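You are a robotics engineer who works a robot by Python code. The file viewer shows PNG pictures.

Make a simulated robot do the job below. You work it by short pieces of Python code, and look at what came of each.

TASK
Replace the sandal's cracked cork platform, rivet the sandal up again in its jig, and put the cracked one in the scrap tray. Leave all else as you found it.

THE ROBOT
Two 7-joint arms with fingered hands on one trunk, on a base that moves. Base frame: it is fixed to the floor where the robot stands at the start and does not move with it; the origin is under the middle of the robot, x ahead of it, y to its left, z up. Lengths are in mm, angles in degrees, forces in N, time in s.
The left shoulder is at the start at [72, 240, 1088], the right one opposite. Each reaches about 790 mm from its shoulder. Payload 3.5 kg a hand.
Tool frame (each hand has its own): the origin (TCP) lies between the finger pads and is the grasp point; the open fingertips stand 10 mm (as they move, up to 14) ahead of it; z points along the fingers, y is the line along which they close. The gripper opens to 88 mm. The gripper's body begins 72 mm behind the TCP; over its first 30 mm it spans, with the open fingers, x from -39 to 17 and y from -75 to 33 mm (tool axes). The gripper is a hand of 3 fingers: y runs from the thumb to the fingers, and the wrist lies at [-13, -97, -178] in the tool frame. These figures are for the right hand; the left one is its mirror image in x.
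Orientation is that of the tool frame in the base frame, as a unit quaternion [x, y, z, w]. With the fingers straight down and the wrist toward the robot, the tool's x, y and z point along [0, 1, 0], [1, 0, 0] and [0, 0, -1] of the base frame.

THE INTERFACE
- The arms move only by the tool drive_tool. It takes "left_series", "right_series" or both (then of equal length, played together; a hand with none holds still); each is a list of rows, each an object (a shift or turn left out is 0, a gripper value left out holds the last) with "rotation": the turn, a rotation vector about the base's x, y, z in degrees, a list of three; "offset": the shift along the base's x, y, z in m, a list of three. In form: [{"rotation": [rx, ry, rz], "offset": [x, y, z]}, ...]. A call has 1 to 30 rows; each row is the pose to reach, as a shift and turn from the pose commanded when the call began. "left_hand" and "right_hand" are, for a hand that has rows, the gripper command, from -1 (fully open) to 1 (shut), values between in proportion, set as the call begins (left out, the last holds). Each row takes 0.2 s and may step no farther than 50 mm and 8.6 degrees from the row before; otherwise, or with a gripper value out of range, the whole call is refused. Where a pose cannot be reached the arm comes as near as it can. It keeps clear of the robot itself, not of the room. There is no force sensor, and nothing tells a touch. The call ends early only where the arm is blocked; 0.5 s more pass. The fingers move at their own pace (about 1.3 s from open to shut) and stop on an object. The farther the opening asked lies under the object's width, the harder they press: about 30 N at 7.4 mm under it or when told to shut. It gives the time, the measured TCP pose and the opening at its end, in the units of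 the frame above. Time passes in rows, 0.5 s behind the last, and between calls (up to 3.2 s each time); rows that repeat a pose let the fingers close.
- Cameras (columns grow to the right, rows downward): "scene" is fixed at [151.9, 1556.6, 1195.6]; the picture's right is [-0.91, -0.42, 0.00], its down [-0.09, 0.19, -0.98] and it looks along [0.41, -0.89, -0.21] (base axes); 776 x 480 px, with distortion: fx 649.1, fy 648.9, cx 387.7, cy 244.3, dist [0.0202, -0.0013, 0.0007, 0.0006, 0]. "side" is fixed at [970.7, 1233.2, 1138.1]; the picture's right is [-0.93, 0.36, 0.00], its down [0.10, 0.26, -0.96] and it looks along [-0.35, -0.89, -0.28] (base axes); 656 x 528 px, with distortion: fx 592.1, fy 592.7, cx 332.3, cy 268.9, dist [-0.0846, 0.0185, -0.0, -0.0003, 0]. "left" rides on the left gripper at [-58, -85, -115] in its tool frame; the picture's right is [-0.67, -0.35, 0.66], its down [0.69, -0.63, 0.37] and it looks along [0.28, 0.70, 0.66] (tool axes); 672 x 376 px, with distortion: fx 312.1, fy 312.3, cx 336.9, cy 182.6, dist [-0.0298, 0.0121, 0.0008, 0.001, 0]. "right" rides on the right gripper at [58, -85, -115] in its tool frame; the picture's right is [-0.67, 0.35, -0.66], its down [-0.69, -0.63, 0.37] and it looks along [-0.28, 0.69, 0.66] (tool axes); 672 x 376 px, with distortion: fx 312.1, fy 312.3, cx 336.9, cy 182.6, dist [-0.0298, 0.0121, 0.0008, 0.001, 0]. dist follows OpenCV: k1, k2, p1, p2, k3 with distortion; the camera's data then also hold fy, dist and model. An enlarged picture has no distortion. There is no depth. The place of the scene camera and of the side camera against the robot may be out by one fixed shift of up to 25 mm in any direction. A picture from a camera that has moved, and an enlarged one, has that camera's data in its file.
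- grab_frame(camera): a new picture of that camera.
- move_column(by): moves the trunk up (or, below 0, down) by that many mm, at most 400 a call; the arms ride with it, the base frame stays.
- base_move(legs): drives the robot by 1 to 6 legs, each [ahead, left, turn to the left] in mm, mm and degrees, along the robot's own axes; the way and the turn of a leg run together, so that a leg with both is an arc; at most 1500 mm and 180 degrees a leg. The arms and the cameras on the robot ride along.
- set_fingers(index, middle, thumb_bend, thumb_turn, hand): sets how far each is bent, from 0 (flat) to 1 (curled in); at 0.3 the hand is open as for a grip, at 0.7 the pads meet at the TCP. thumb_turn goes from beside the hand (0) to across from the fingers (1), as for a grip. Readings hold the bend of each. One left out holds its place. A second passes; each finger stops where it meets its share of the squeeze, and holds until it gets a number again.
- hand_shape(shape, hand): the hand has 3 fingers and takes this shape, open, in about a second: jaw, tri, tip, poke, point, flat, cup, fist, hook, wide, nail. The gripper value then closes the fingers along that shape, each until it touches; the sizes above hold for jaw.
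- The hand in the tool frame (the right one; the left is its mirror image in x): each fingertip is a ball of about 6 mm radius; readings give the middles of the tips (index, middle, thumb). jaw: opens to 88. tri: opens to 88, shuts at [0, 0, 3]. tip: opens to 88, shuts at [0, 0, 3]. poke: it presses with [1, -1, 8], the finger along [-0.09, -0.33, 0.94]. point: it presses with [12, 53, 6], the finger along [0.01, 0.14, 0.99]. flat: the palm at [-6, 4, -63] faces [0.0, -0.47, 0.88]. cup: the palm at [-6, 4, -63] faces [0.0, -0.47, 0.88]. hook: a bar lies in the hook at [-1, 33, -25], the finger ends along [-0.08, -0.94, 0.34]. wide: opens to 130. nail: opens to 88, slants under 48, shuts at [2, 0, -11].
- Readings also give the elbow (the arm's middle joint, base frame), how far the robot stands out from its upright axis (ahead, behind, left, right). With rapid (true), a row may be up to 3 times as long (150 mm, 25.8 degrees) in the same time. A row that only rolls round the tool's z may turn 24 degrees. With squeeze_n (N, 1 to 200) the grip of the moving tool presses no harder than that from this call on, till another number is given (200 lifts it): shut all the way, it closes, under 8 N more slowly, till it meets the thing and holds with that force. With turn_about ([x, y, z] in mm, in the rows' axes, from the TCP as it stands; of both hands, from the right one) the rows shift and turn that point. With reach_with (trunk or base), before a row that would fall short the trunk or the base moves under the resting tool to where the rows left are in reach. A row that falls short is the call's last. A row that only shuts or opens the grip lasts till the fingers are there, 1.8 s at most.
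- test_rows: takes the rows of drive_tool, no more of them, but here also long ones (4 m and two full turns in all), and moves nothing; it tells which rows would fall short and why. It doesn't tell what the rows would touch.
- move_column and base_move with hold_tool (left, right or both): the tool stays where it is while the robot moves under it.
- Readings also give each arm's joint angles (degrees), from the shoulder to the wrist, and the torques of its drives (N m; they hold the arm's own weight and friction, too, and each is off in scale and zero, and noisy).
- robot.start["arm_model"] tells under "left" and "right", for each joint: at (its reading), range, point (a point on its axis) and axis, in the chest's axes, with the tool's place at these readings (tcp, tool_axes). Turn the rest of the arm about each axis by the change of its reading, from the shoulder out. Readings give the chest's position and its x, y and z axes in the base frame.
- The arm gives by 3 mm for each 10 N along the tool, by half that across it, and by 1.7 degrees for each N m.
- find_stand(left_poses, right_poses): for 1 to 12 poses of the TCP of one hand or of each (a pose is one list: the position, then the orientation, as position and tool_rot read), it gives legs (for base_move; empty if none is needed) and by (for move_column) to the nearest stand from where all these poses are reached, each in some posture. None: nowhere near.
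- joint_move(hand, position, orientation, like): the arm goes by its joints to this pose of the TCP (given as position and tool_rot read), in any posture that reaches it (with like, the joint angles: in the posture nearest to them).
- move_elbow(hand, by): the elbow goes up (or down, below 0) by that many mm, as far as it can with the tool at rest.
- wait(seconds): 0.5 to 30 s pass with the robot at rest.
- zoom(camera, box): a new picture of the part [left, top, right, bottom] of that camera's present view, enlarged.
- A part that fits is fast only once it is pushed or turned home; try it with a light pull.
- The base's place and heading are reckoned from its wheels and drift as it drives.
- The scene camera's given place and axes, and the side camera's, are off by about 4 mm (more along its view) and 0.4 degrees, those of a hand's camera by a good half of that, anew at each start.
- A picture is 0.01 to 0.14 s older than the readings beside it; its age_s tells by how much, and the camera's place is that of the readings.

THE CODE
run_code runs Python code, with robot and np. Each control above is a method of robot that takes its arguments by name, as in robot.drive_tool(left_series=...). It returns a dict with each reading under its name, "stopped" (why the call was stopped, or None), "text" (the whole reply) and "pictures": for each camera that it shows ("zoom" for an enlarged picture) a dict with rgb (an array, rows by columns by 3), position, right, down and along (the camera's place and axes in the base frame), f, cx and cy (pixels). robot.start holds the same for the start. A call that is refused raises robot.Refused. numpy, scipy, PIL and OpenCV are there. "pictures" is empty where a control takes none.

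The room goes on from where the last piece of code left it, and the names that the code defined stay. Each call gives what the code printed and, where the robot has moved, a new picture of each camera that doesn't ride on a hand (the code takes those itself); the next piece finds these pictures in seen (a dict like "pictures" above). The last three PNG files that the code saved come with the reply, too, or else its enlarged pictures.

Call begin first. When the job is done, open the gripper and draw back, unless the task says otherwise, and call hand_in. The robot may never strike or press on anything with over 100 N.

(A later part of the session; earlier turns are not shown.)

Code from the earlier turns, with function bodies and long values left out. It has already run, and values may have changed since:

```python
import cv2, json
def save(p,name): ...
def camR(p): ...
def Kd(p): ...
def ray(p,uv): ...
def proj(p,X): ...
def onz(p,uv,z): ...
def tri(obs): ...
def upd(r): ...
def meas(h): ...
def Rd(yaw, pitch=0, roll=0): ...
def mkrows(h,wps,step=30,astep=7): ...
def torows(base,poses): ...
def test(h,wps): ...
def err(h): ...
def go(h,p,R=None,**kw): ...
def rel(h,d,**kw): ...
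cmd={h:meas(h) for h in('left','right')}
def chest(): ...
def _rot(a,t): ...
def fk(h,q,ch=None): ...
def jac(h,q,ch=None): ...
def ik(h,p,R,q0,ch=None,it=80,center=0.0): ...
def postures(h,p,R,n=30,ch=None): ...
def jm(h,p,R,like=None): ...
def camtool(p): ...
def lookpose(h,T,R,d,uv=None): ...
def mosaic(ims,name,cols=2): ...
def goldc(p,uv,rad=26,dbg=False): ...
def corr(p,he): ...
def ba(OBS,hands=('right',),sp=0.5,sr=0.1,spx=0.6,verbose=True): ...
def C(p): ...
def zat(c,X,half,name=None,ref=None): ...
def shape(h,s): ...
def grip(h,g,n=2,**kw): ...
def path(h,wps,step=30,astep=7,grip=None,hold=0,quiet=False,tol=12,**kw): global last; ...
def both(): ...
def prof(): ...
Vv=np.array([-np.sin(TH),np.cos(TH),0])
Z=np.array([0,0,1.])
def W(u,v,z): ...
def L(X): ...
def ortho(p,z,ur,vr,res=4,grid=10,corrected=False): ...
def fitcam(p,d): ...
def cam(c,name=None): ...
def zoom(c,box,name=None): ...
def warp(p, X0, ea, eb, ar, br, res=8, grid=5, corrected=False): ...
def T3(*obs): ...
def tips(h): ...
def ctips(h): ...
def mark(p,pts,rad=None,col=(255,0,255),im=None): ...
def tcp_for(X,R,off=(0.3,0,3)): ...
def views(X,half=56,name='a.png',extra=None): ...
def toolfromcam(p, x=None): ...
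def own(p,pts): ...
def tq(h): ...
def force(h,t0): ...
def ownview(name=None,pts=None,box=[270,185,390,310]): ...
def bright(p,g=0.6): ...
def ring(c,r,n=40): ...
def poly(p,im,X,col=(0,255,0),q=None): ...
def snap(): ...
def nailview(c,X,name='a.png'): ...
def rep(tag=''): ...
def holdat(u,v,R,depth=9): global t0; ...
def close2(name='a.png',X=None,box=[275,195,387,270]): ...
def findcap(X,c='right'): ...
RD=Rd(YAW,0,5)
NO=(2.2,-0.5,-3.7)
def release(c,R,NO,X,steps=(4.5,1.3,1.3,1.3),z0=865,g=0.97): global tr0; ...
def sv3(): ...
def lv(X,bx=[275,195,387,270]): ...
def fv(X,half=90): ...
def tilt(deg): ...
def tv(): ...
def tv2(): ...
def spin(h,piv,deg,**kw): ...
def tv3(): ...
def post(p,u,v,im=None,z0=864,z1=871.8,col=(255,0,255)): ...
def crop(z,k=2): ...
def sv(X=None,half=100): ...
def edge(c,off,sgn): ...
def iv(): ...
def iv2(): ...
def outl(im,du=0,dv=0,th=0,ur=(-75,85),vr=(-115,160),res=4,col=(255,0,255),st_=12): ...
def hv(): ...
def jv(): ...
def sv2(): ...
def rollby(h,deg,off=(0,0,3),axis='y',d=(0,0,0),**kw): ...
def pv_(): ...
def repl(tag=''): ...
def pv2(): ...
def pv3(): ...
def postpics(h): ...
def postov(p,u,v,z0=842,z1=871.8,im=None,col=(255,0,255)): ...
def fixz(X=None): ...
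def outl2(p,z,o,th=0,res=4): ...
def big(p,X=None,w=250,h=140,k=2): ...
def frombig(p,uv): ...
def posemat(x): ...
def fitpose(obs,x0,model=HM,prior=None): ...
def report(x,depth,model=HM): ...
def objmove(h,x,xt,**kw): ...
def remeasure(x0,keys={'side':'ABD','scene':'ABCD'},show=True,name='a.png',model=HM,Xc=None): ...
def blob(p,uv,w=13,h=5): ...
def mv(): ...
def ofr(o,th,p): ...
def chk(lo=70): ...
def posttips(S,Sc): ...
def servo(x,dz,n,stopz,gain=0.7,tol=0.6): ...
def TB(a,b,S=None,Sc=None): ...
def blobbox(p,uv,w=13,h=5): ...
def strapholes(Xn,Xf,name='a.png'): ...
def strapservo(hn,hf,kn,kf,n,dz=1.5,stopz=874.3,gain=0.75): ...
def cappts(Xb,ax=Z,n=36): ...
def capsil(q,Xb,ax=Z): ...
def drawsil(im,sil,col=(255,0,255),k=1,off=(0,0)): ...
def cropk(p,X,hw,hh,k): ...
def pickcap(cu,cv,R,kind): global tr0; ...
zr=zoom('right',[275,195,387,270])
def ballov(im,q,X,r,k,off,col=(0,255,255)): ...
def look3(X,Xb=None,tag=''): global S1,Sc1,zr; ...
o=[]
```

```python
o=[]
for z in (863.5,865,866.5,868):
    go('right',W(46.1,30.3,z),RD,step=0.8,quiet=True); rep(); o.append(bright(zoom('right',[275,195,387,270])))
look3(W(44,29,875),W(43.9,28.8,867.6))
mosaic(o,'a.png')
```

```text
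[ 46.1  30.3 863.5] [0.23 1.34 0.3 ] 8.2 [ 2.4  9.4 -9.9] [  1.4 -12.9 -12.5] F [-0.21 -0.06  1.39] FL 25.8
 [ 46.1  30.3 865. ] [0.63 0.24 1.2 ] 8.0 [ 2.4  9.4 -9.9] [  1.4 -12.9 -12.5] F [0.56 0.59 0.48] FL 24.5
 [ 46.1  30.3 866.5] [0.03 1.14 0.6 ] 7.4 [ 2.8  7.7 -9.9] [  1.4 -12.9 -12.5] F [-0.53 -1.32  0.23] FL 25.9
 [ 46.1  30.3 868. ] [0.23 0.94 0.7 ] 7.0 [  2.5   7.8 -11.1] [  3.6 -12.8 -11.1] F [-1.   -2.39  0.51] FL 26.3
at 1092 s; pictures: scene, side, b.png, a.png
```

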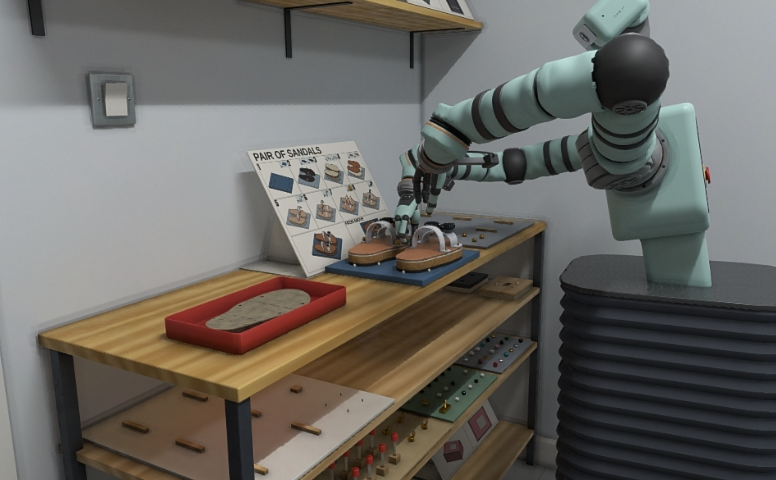

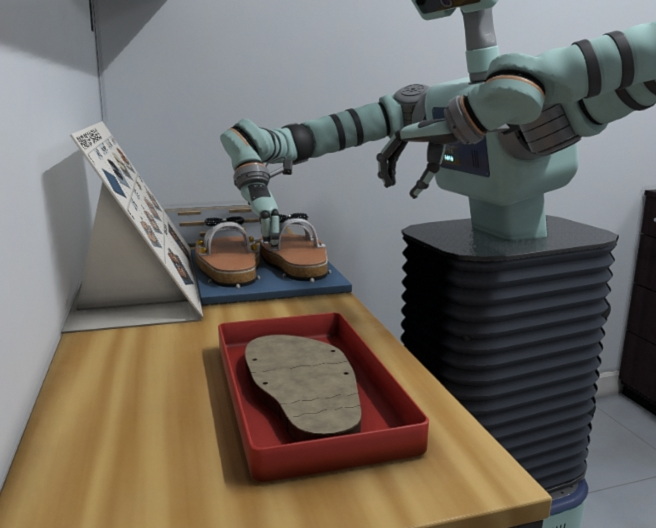

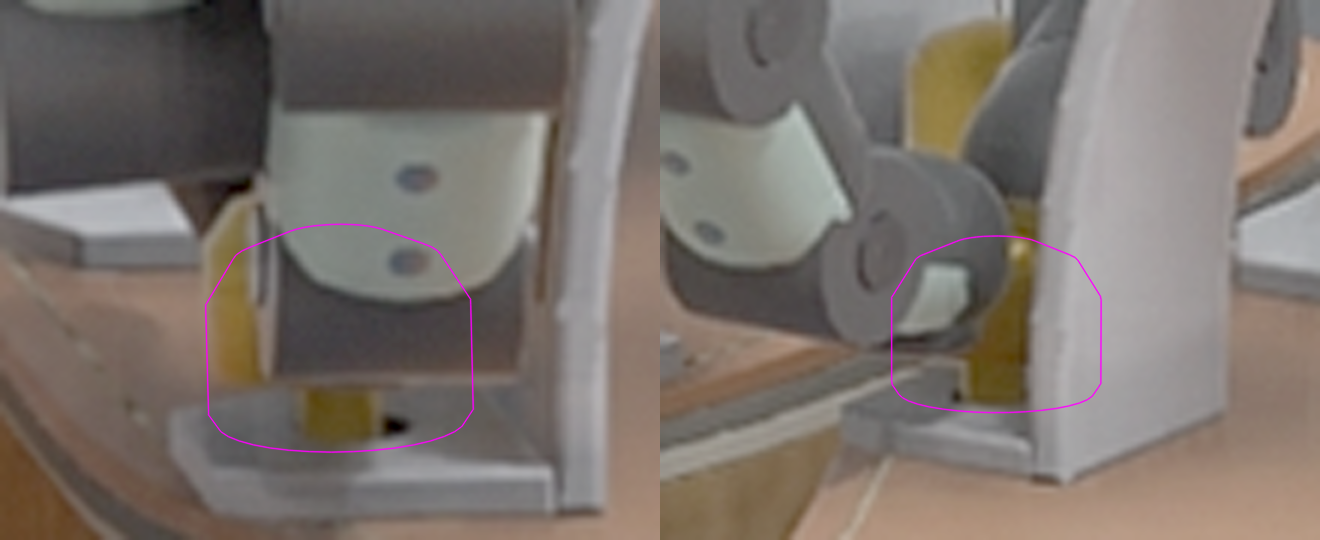

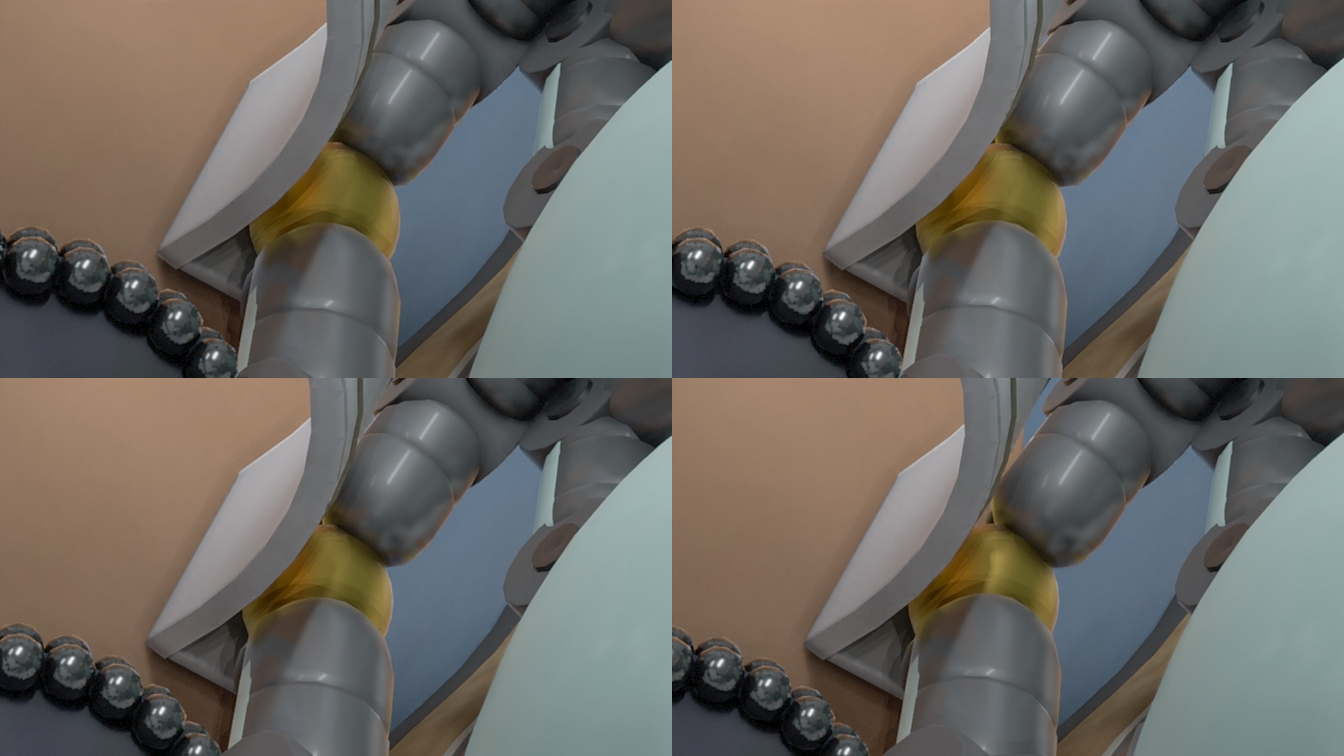

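```python
for z in (865,862.5):
    go('right',W(46.1,30.3,z),RD,step=0.8,quiet=True); rep()
grip('right',0.66,n=3,squeeze_n=5); rep()
o=[bright(zoom('right',[275,195,387,270]))]
go('right',W(47,30.3,872),RD,step=2,quiet=True); rep(); o.append(bright(zoom('right',[275,195,387,270])))
go('right',W(51,30.3,900),RD,step=6,quiet=True); rep()
look3(W(44,29,875))
mosaic(o+[bright(zr)],'a.png')
```

```text
[ 46.1  30.3 865. ] [-0.47  2.54  0.9 ] 7.0 [  2.5   7.8 -11.1] [  3.6 -12.8 -11.1] F [-0.83 -2.21  1.01] FL 26.7
 [ 46.1  30.3 862.5] [-0.67 -0.56  2.5 ] 7.8 [  2.5   7.8 -11.1] [  2.5 -11.4 -12.4] F [0.72 0.3  3.52] FL 27.1
right grip 0.66 w 16.3 [[1.5, 14.0, -9.7], [-6.6, -2.6, -40.2], [2.2, -13.9, -12.2]] [0.72, 0.94, 0.5, 1.0]
 [ 46.1  30.3 862.5] [0.43 0.94 1.1 ] 16.3 [ 1.5 14.  -9.7] [  2.2 -13.9 -12.2] F [-0.59 -1.32  0.49] FL 26.4
 [ 47.   30.3 872. ] [-1.07  0.73  1.  ] 16.3 [ 1.5 14.  -9.7] [  2.2 -13.9 -12.2] F [-1.52 -2.55  0.89] FL 25.7
 [ 51.   30.3 900. ] [ 0.25  0.5  -0.1 ] 16.3 [ 1.5 14.  -9.7] [  2.2 -13.9 -12.2] F [-1.36 -1.12 -0.04] FL 27.0
at 1099 s; pictures: scene, side, b.png, a.png
```

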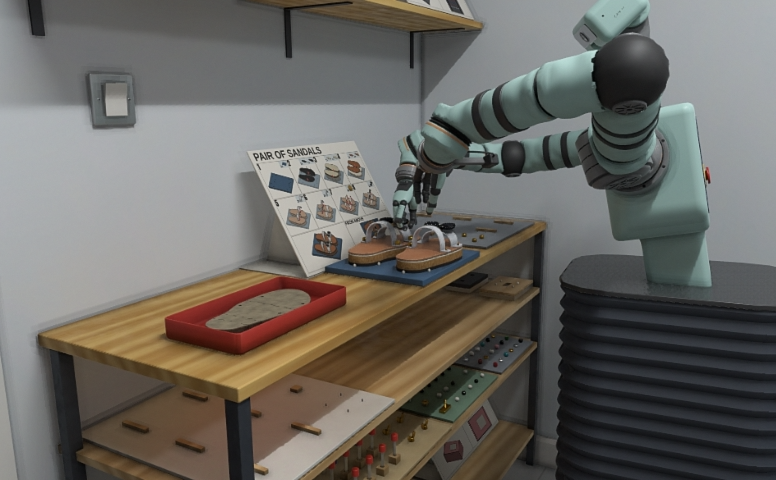

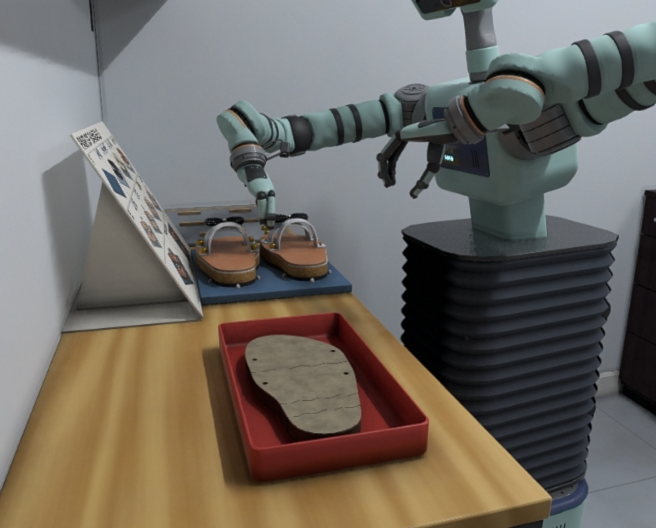

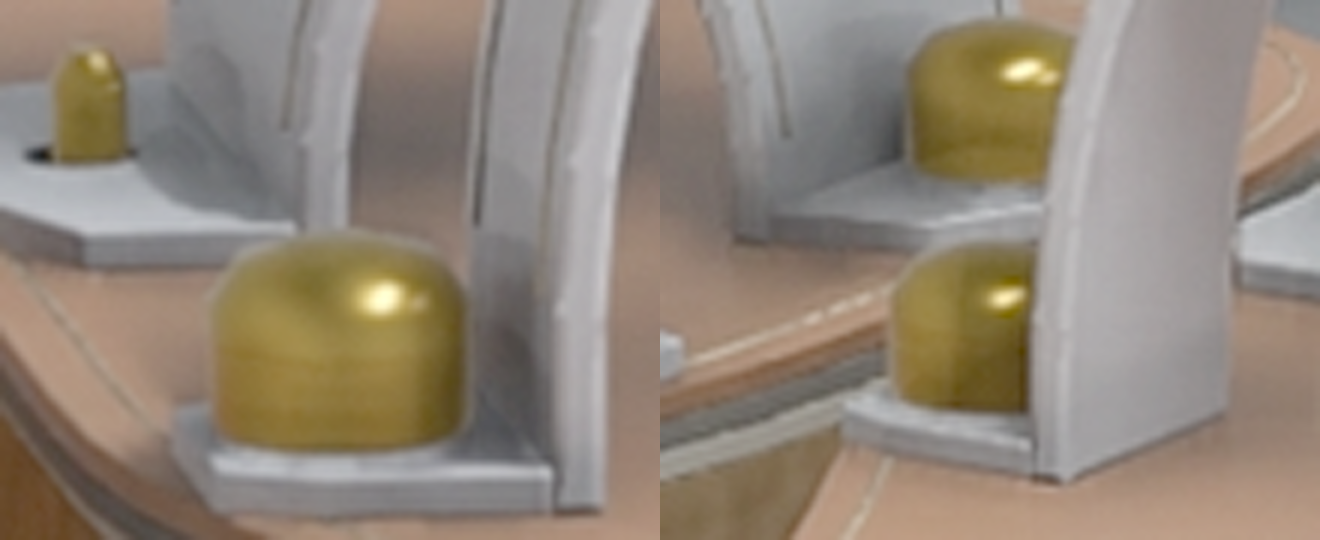

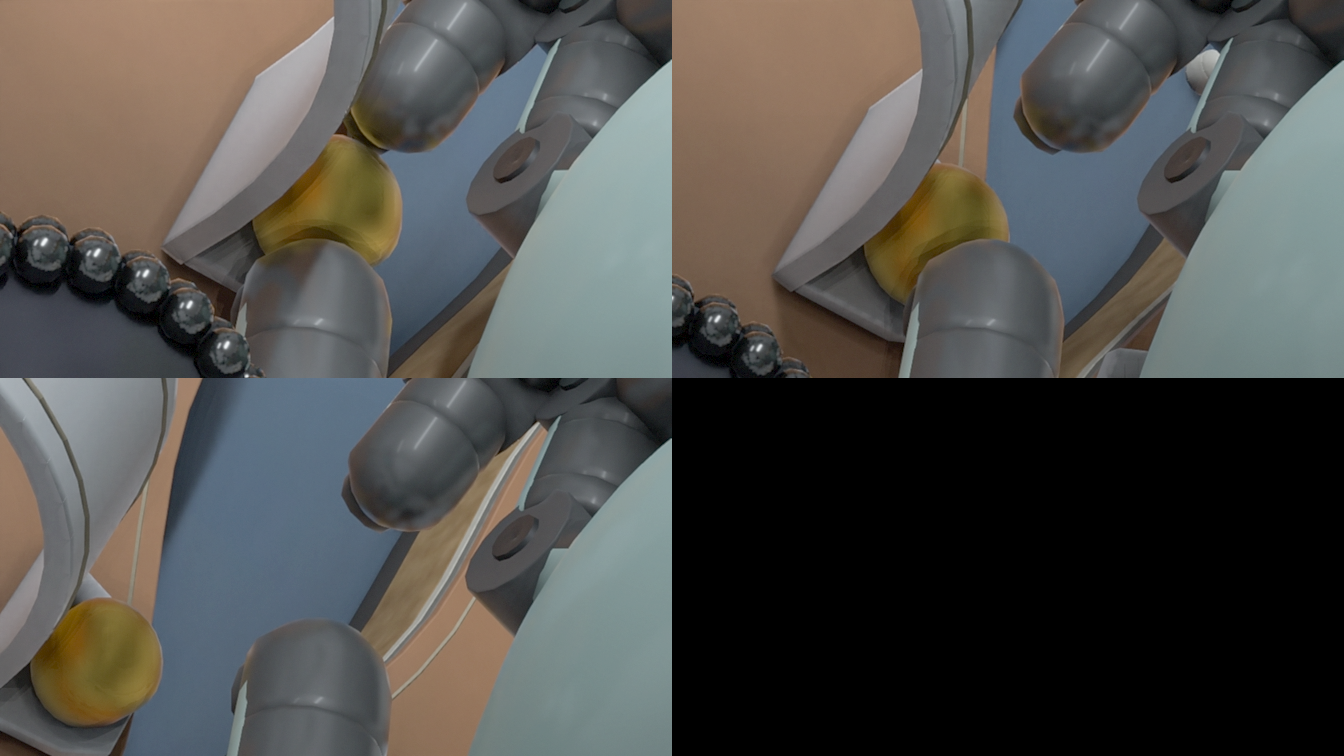

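```python
go('right',W(52,30.3,945),RD,step=12,quiet=True)
grip('right',0.6,n=2)
go('right',W(66,-300,945),RD,step=35,quiet=True)
go('right',tcp_for(W(66,-301.2,851),RD,NO),RD,step=20,quiet=True)
c,rr,a=findcap(W(56.4,-301.2,832.3)); print(c,rr, L(meas('right')[0]),L(cmd['right'][0]))
mosaic([bright(a),bright(cam('right'))],'a.png')
```

```text
right grip 0.6 w 18.4 [[1.9, 14.3, -10.1], [-6.6, -2.6, -40.2], [1.7, -15.9, -12.2]] [0.72, 0.93, 0.5, 1.0]
[  57.56 -301.59  832.3 ] 77.9057387136649 [  68.56 -300.51  846.4 ] [  67.87 -300.7   847.12]
at 1105 s; pictures: scene, side, a.png
```

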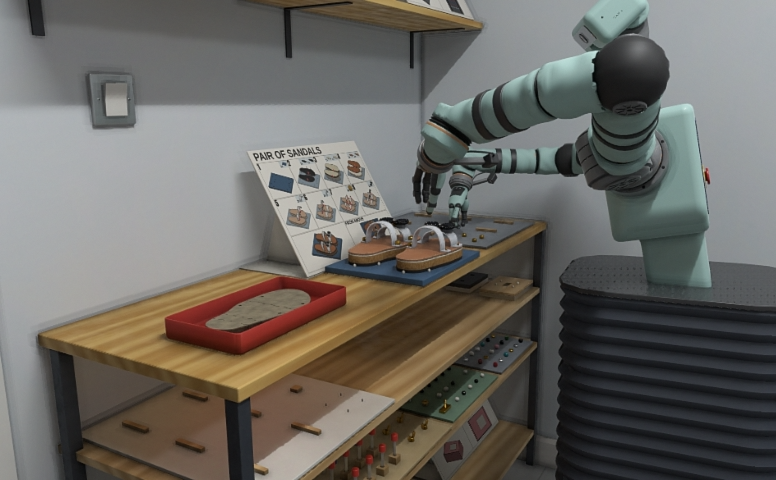

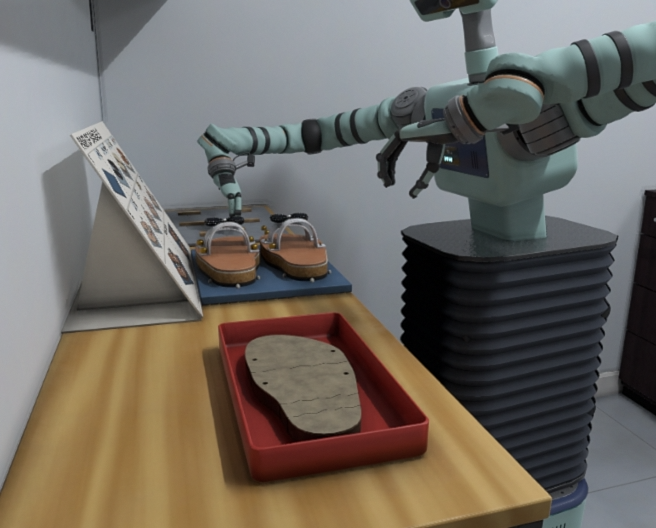

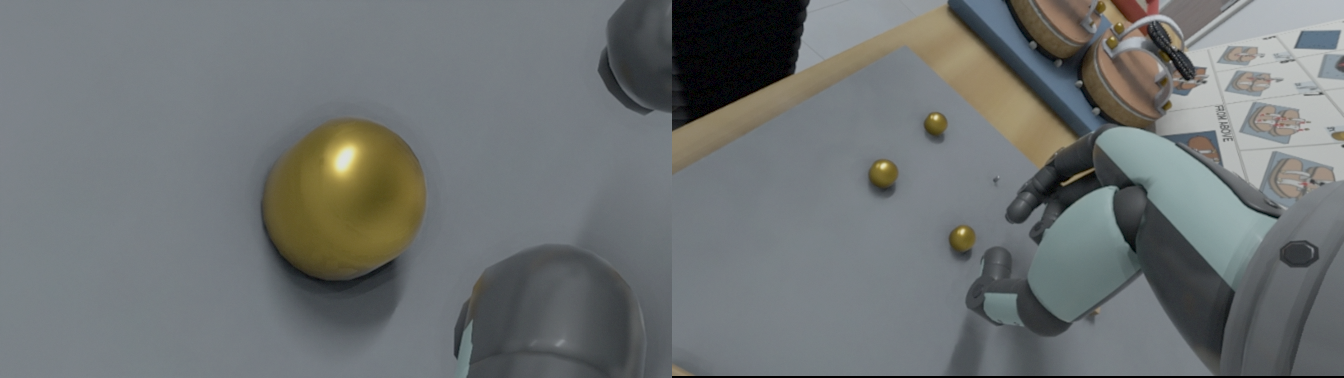

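```python
pickcap(56.8,-301.5,RD,'far')
```

```text
down [  58.67 -301.    822.32] [ 0.09 -0.05  1.98] 18.7 [  1.9  14.3 -10.1] [  1.7 -15.9 -12.2] F [ 0.02 -0.21  1.17] FL 26.6
right grip 0.9 w 9.4 [[2.3, 9.1, -10.2], [-7.1, -2.3, -44.0], [2.7, -12.8, -11.6]] [0.74, 0.96, 0.5, 1.0]
pinch [  58.67 -301.    822.32] [0.09 0.15 1.98] 9.4 [  2.3   9.1 -10.2] [  2.7 -12.8 -11.6] F [0.39 0.5  0.14] FL 25.3
up4 [  58.67 -301.    826.32] [-0.21 -0.25  1.58] 8.2 [  2.3   9.1 -10.2] [  1.7 -12.1 -11.4] F [ 0.47  0.14 -0.28] FL 26.5
right grip 0.9 w 7.6 [[2.3, 9.1, -10.2], [-7.1, -2.3, -44.0], [1.7, -12.1, -11.4]] [0.74, 0.97, 0.5, 1.0]
up13 [  58.67 -301.    835.32] [-0.11  0.65 -0.02] 7.5 [  3.2   7.5 -10. ] [  1.7 -12.1 -11.4] F [ 0.27 -0.33 -0.16] FL 27.0
at 1112 s; pictures: scene, side, a.png
```

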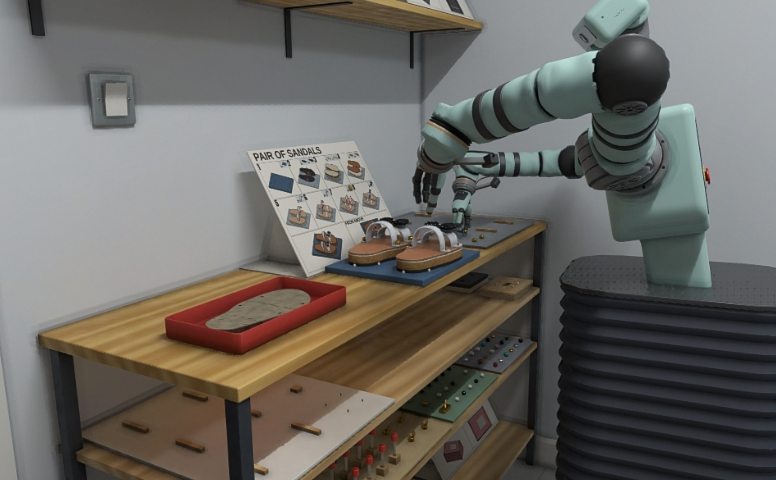

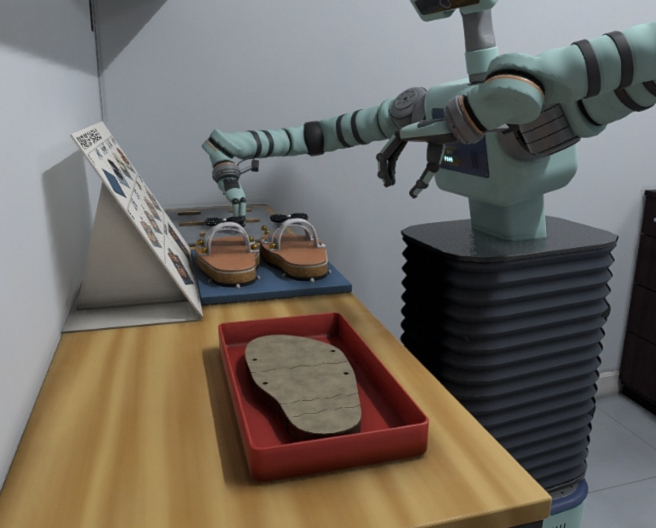

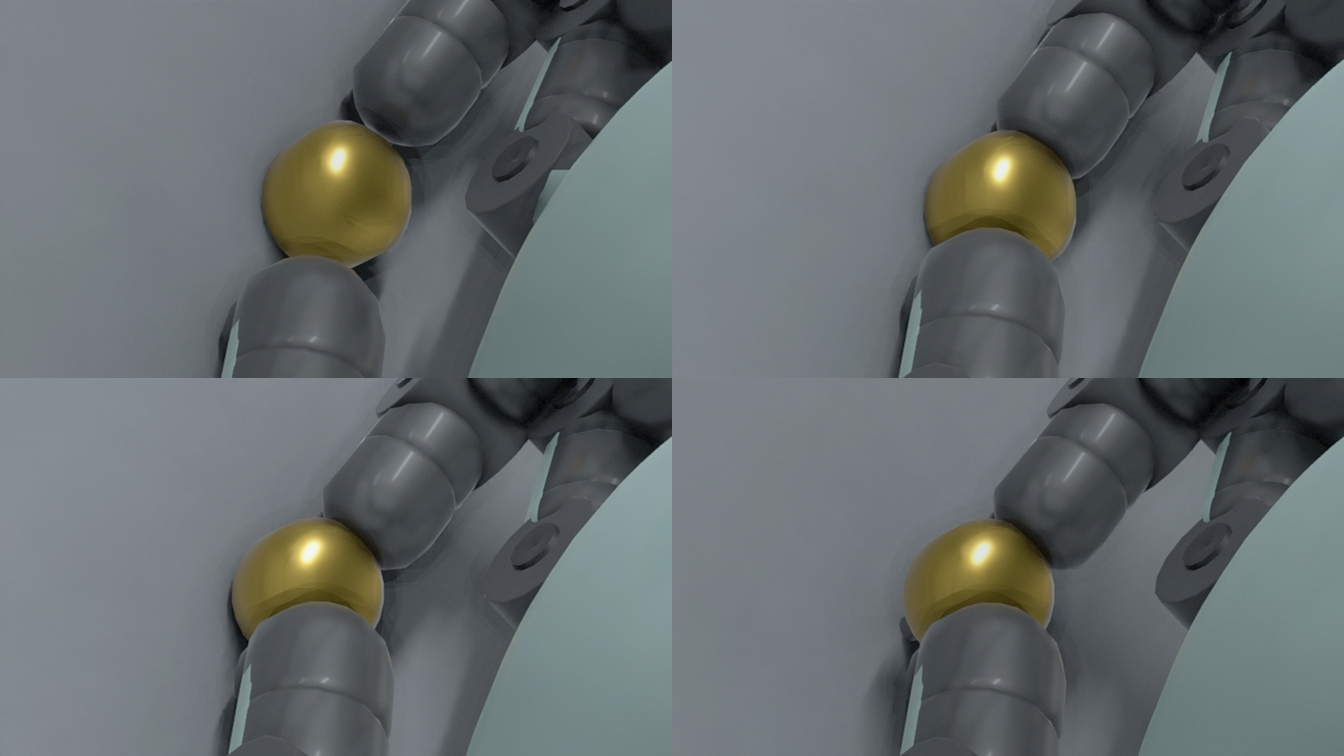

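```python
def cappx(z):
    im=z['rgb'].astype(float); r_,g_,b_=im[...,0],im[...,1],im[...,2]
    m=((g_-b_)>0.30*(r_+8))&(g_>0.62*r_)&(r_>b_+10)
    m[:,:200]=0; m[:,450:]=0; m[:90]=0; m[300:]=0
    m=cv2.morphologyEx(m.astype(np.uint8),cv2.MORPH_OPEN,np.ones((5,5),np.uint8))
    ys,xs=np.nonzero(m); return xs.min(),xs.max(),ys.min()
z0=zoom('right',[275,195,387,270]); print(cappx(z0))
p0=cmd['right'][0].copy()
go('right',p0+25*Vv+2*Z,RD,step=12,quiet=True); go('right',p0+2*Z,RD,step=12,quiet=True); rep()
z1=zoom('right',[275,195,387,270]); print(cappx(z1))
robot.wait(seconds=4)
go('right',p0+25*Vv+2*Z,RD,step=12,quiet=True); rep()
z2=zoom('right',[275,195,387,270]); print(cappx(z2))
mosaic([bright(z0),bright(z1),bright(z2)],'a.png')
```

```text
(np.int64(235), np.int64(378), np.int64(145))
 [  58.67 -301.    837.32] [-0.91 -1.25 -0.02] 7.5 [  3.2   7.5 -10. ] [  1.7 -12.1 -11.4] F [ 0.43 -0.16 -0.84] FL 26.9
(np.int64(235), np.int64(378), np.int64(144))
 [  58.67 -276.    837.32] [ 0.64 -0.93  2.38] 7.5 [  3.2   7.5 -10. ] [  1.7 -12.1 -11.4] F [ 0.26 -0.47 -0.77] FL 24.7
(np.int64(235), np.int64(378), np.int64(144))
at 1119 s; pictures: scene, side, a.png
```

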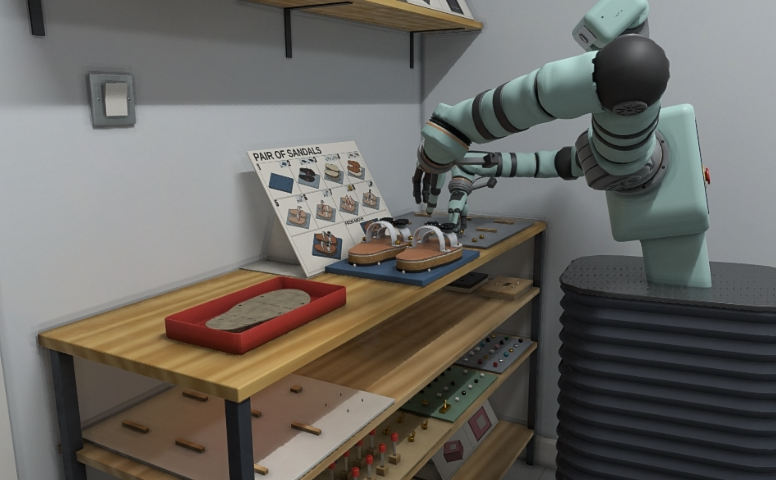

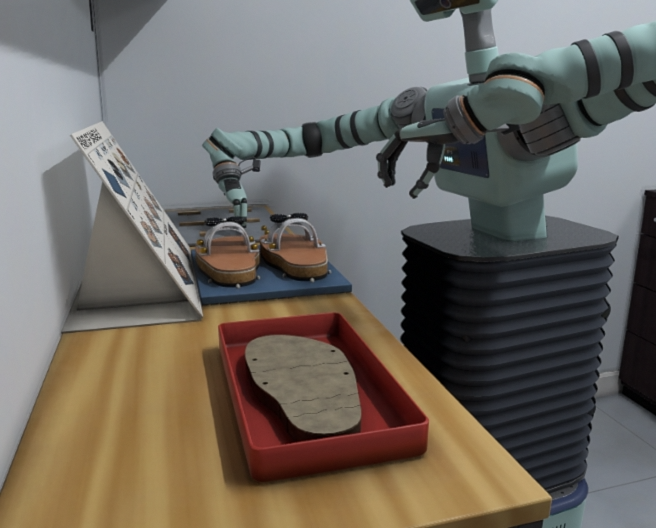

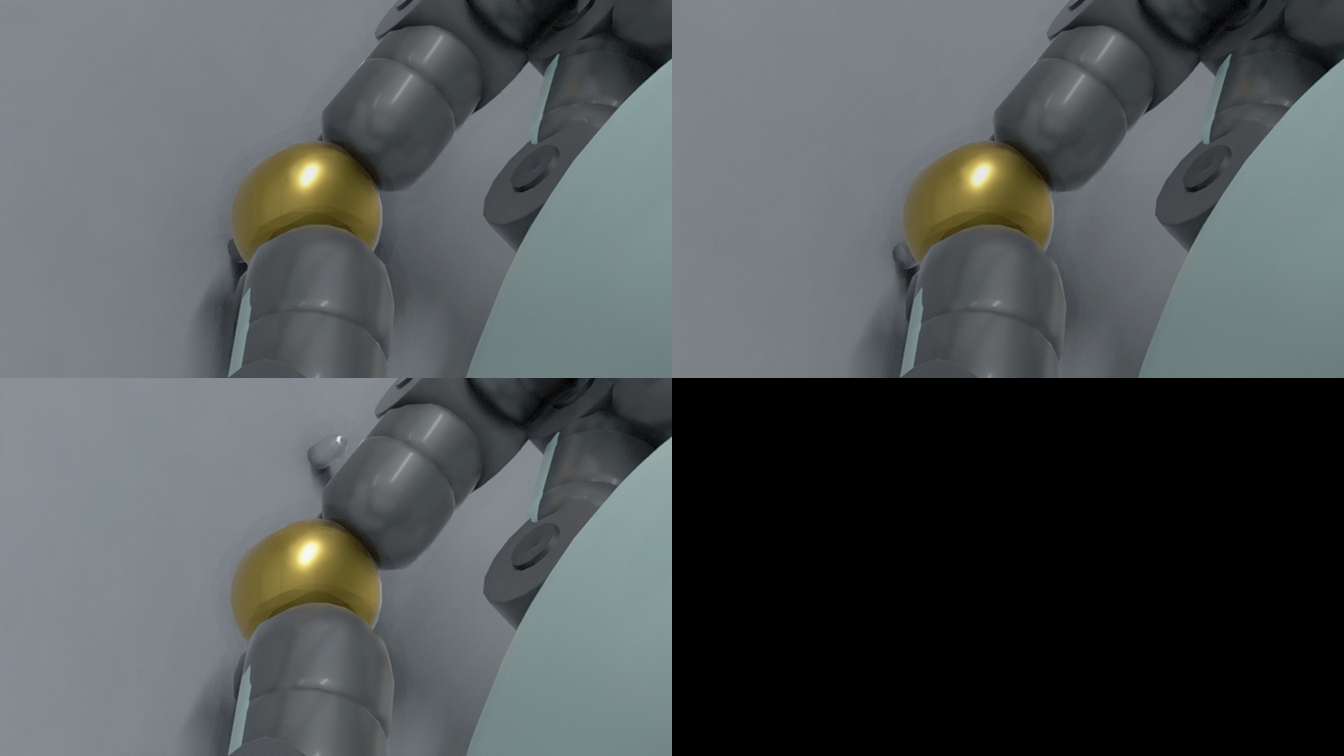

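```python
go('right',W(58,-270,925),RD,step=10,quiet=True)
go('right',W(55,-30.5,925),RD,step=15,quiet=True); rep()
go('right',W(53.5,-30.5,895),RD,step=6,quiet=True); tr0=tq('right')
go('right',W(52.5,-30.5,881),RD,step=3,quiet=True); rep('above D'); print(L(meas('right')[0]))
look3(W(47,-31,878),W(46.2,-31.5,884)); print(cappx(zr))
```

```text
[ 55.  -30.5 925. ] [-0.91 -0.29  0.  ] 7.0 [  3.2   7.5 -10. ] [  2.1 -13.  -11.8] F [ -4.21 -10.24   0.22] FL 27.0
above D [ 52.5 -30.5 881. ] [ 0.38  0.97 -1.5 ] 7.0 [  3.3   7.8 -11.2] [  2.1 -13.  -11.8] F [ 1.12  0.8  -0.35] FL 25.6
[ 52.78 -29.49 879.5 ]
(np.int64(200), np.int64(371), np.int64(146))
at 1128 s; pictures: scene, side, b.png, a.png
```

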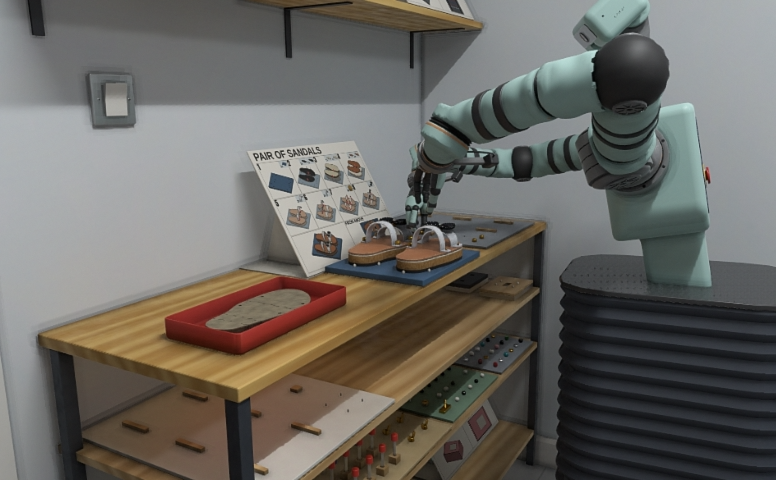

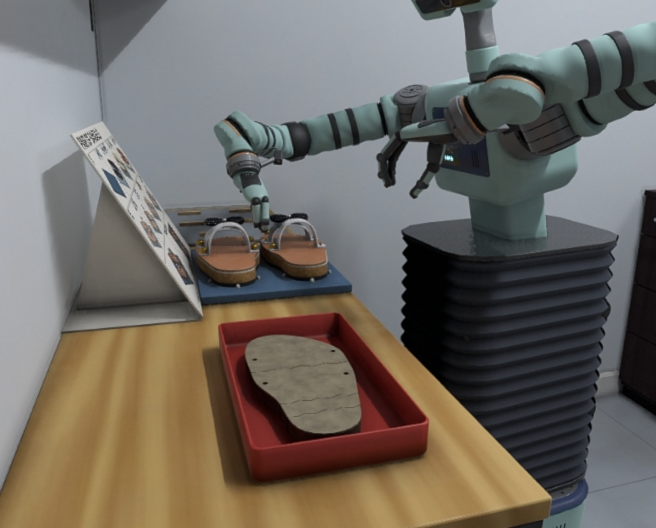

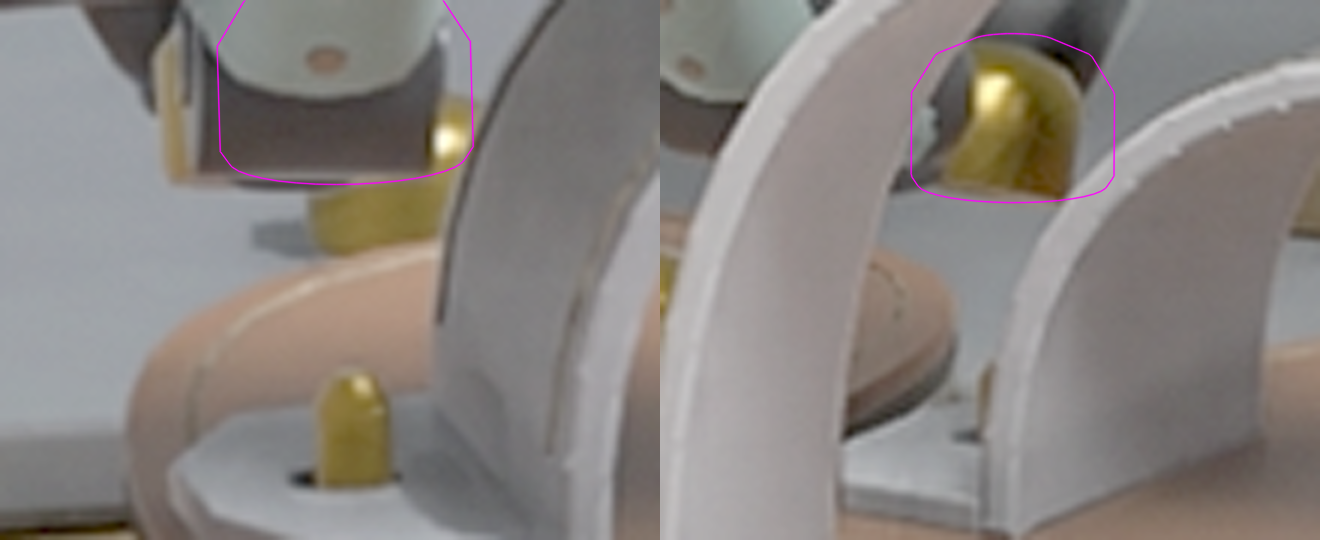

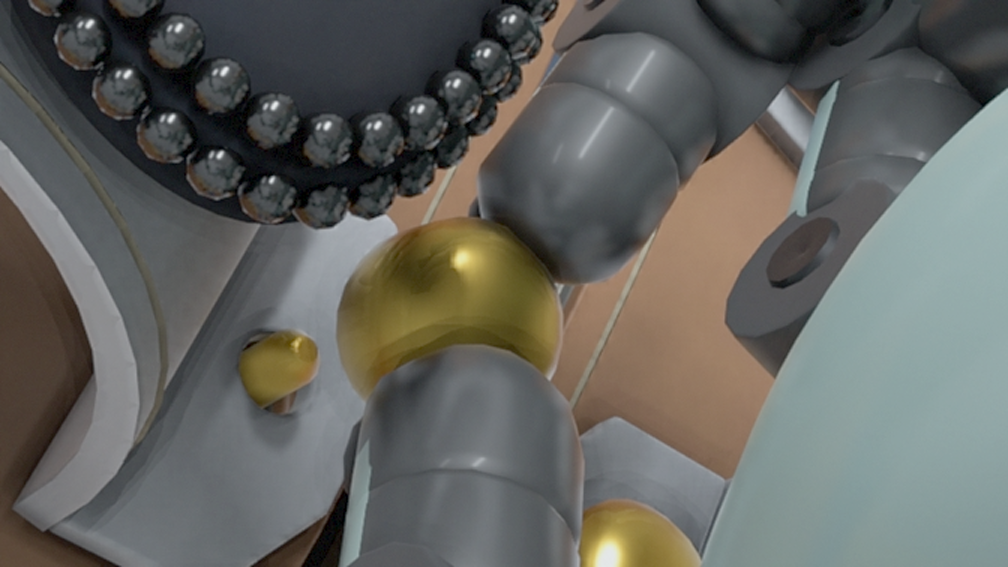

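```python
go('right',W(49.4,-30.3,873.7),RD,step=1.3,quiet=True); rep(); print(L(meas('right')[0]))
look3(W(47,-31,876),W(46.0,-31.0,877)); print(cappx(zr))
```

```text
[ 49.4 -30.3 873.7] [0.34 1.38 0.2 ] 7.0 [ 3.   7.8 -9.9] [  2.1 -13.  -11.8] F [ 0.68 -0.09  0.45] FL 25.7
[ 49.61 -28.89 873.9 ]
(np.int64(218), np.int64(371), np.int64(147))
at 1130 s; pictures: scene, side, b.png, a.png
```

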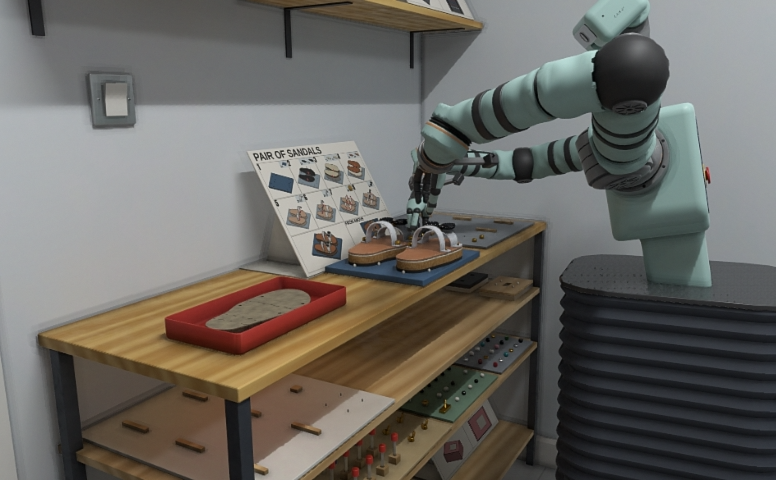

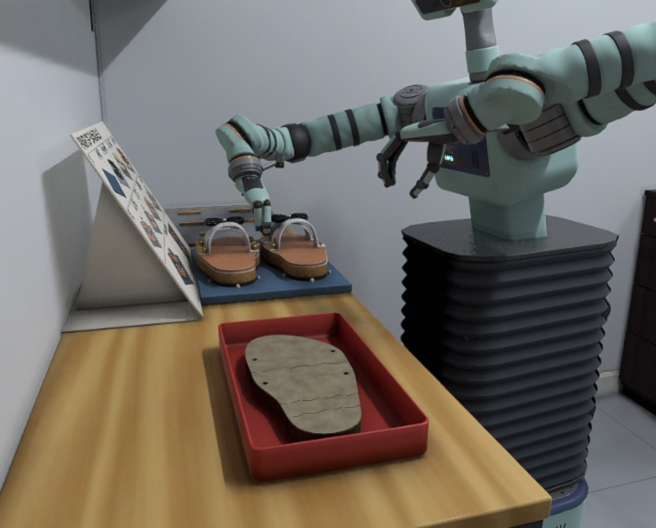

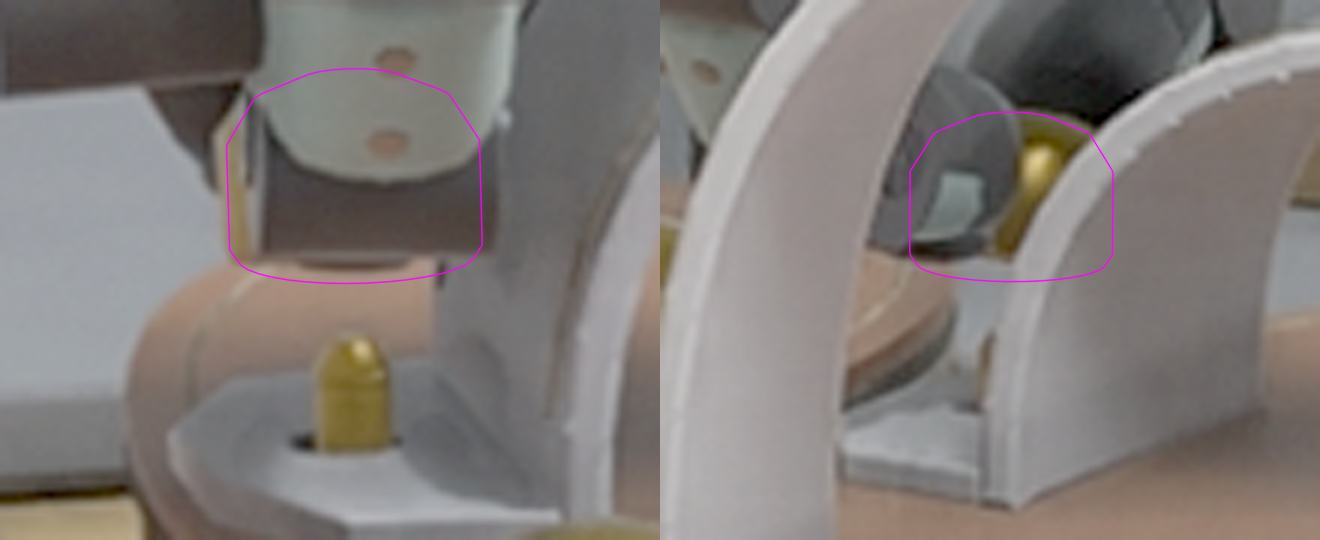

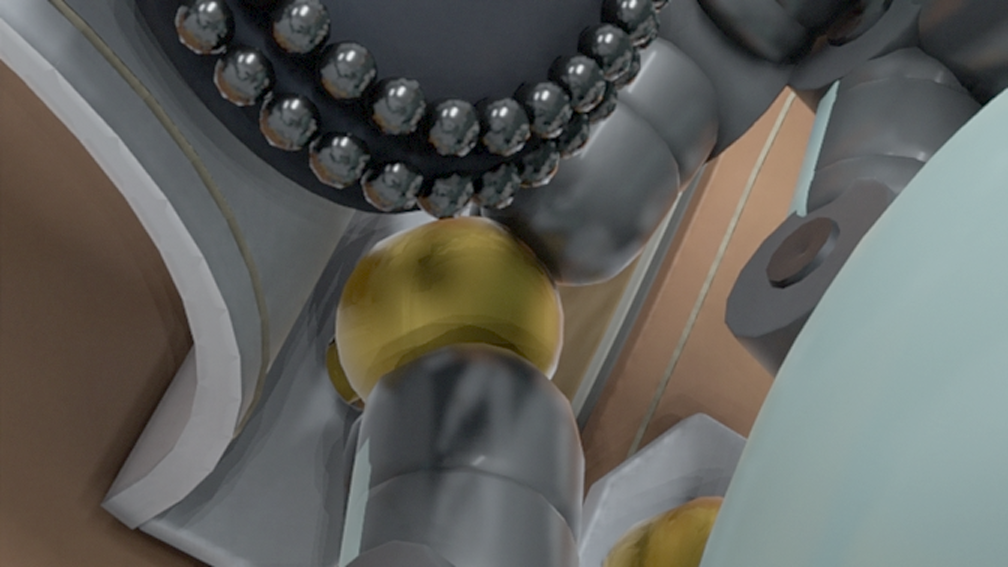

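```python
q=C(zr)
for dz in (0,1,-1):
    post=L(onz(q,(200,233.3),871.9-6.5+dz)); base=L(onz(q,(180,248),865.4-6.5+dz)); cap=L(onz(q,(300,219.5),887.8-6.5+dz))
    print(dz,post,base,cap,cap-post)
# fit tilt in own view
im=cv2.resize(bright(zr),None,fx=1.5,fy=1.5,interpolation=cv2.INTER_CUBIC)
cc=onz(q,(300,219.5),881.3)
for ax,col in ((Z,(255,0,255)),(Z-0.3*Vv,(0,255,0))):
    ax=ax/np.linalg.norm(ax); drawsil(im,capsil(q,cc-4.3*ax,ax),col=col,k=1.5)
save(im,'a.png')
```

```text
0 [ 44.36 -30.25 865.4 ] [ 45.36 -28.98 858.9 ] [ 47.07 -32.49 881.3 ] [ 2.71 -2.24 15.9 ]
1 [ 44.03 -30.9  866.4 ] [ 45.04 -29.6  859.9 ] [ 46.67 -33.21 882.3 ] [ 2.64 -2.31 15.9 ]
-1 [ 44.69 -29.6  864.4 ] [ 45.68 -28.35 857.9 ] [ 47.47 -31.77 880.3 ] [ 2.78 -2.17 15.9 ]
at 1130 s; pictures: a.png
```

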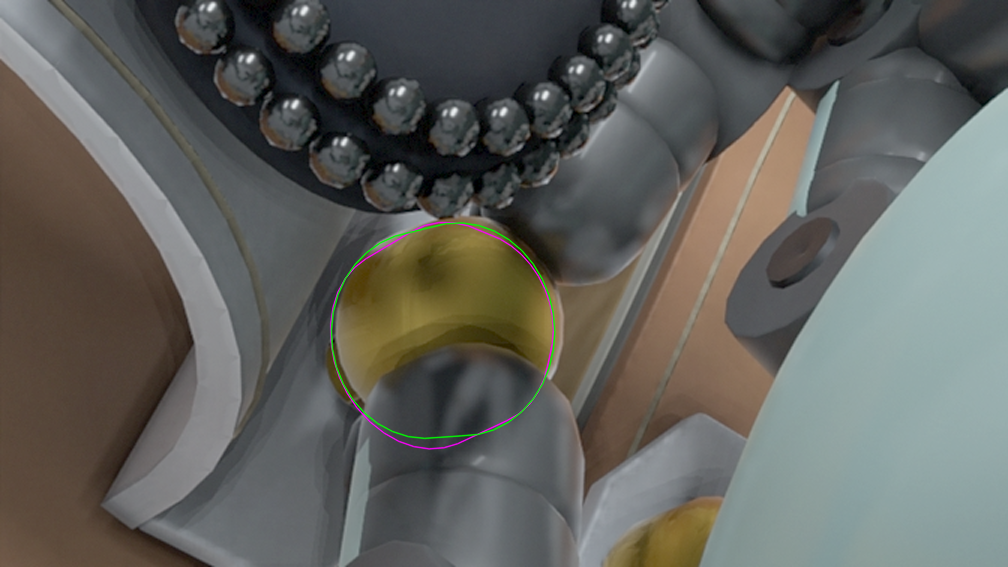

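```python
tr0=tq('right'); o=[]
def sideonly(X,Xb=None):
    q=zat('side',W(0,0,872),54); im,off=cropk(q,X,55,31,6); im=bright(im,0.85)
    if Xb is not None: drawsil(im,capsil(C(q),Xb),k=6,off=off)
    return im
for z in (871,869.5,868.2):
    go('right',W(49.6,-30.0,z),RD,step=0.8,quiet=True); rep(); o+=[bright(zoom('right',[275,195,387,270])),sideonly(W(46,-31,874))]
mosaic(o,'a.png')
```

```text
[ 49.6 -30.  871. ] [-0.18 -0.4  -0.2 ] 7.0 [ 3.   7.8 -9.9] [  2.2 -11.7 -10.3] F [ 1.53  2.39 -0.99] FL 25.9
 [ 49.6 -30.  869.5] [-0.08 -0.7   0.4 ] 7.0 [ 3.   7.8 -9.9] [  2.2 -11.7 -10.3] F [ 1.45  2.36 -1.21] FL 25.7
 [ 49.6 -30.  868.2] [0.32 0.8  0.4 ] 7.0 [ 3.   7.8 -9.9] [  2.2 -11.7 -10.3] F [0.06 0.03 0.22] FL 25.5
at 1132 s; pictures: scene, side, a.png
```

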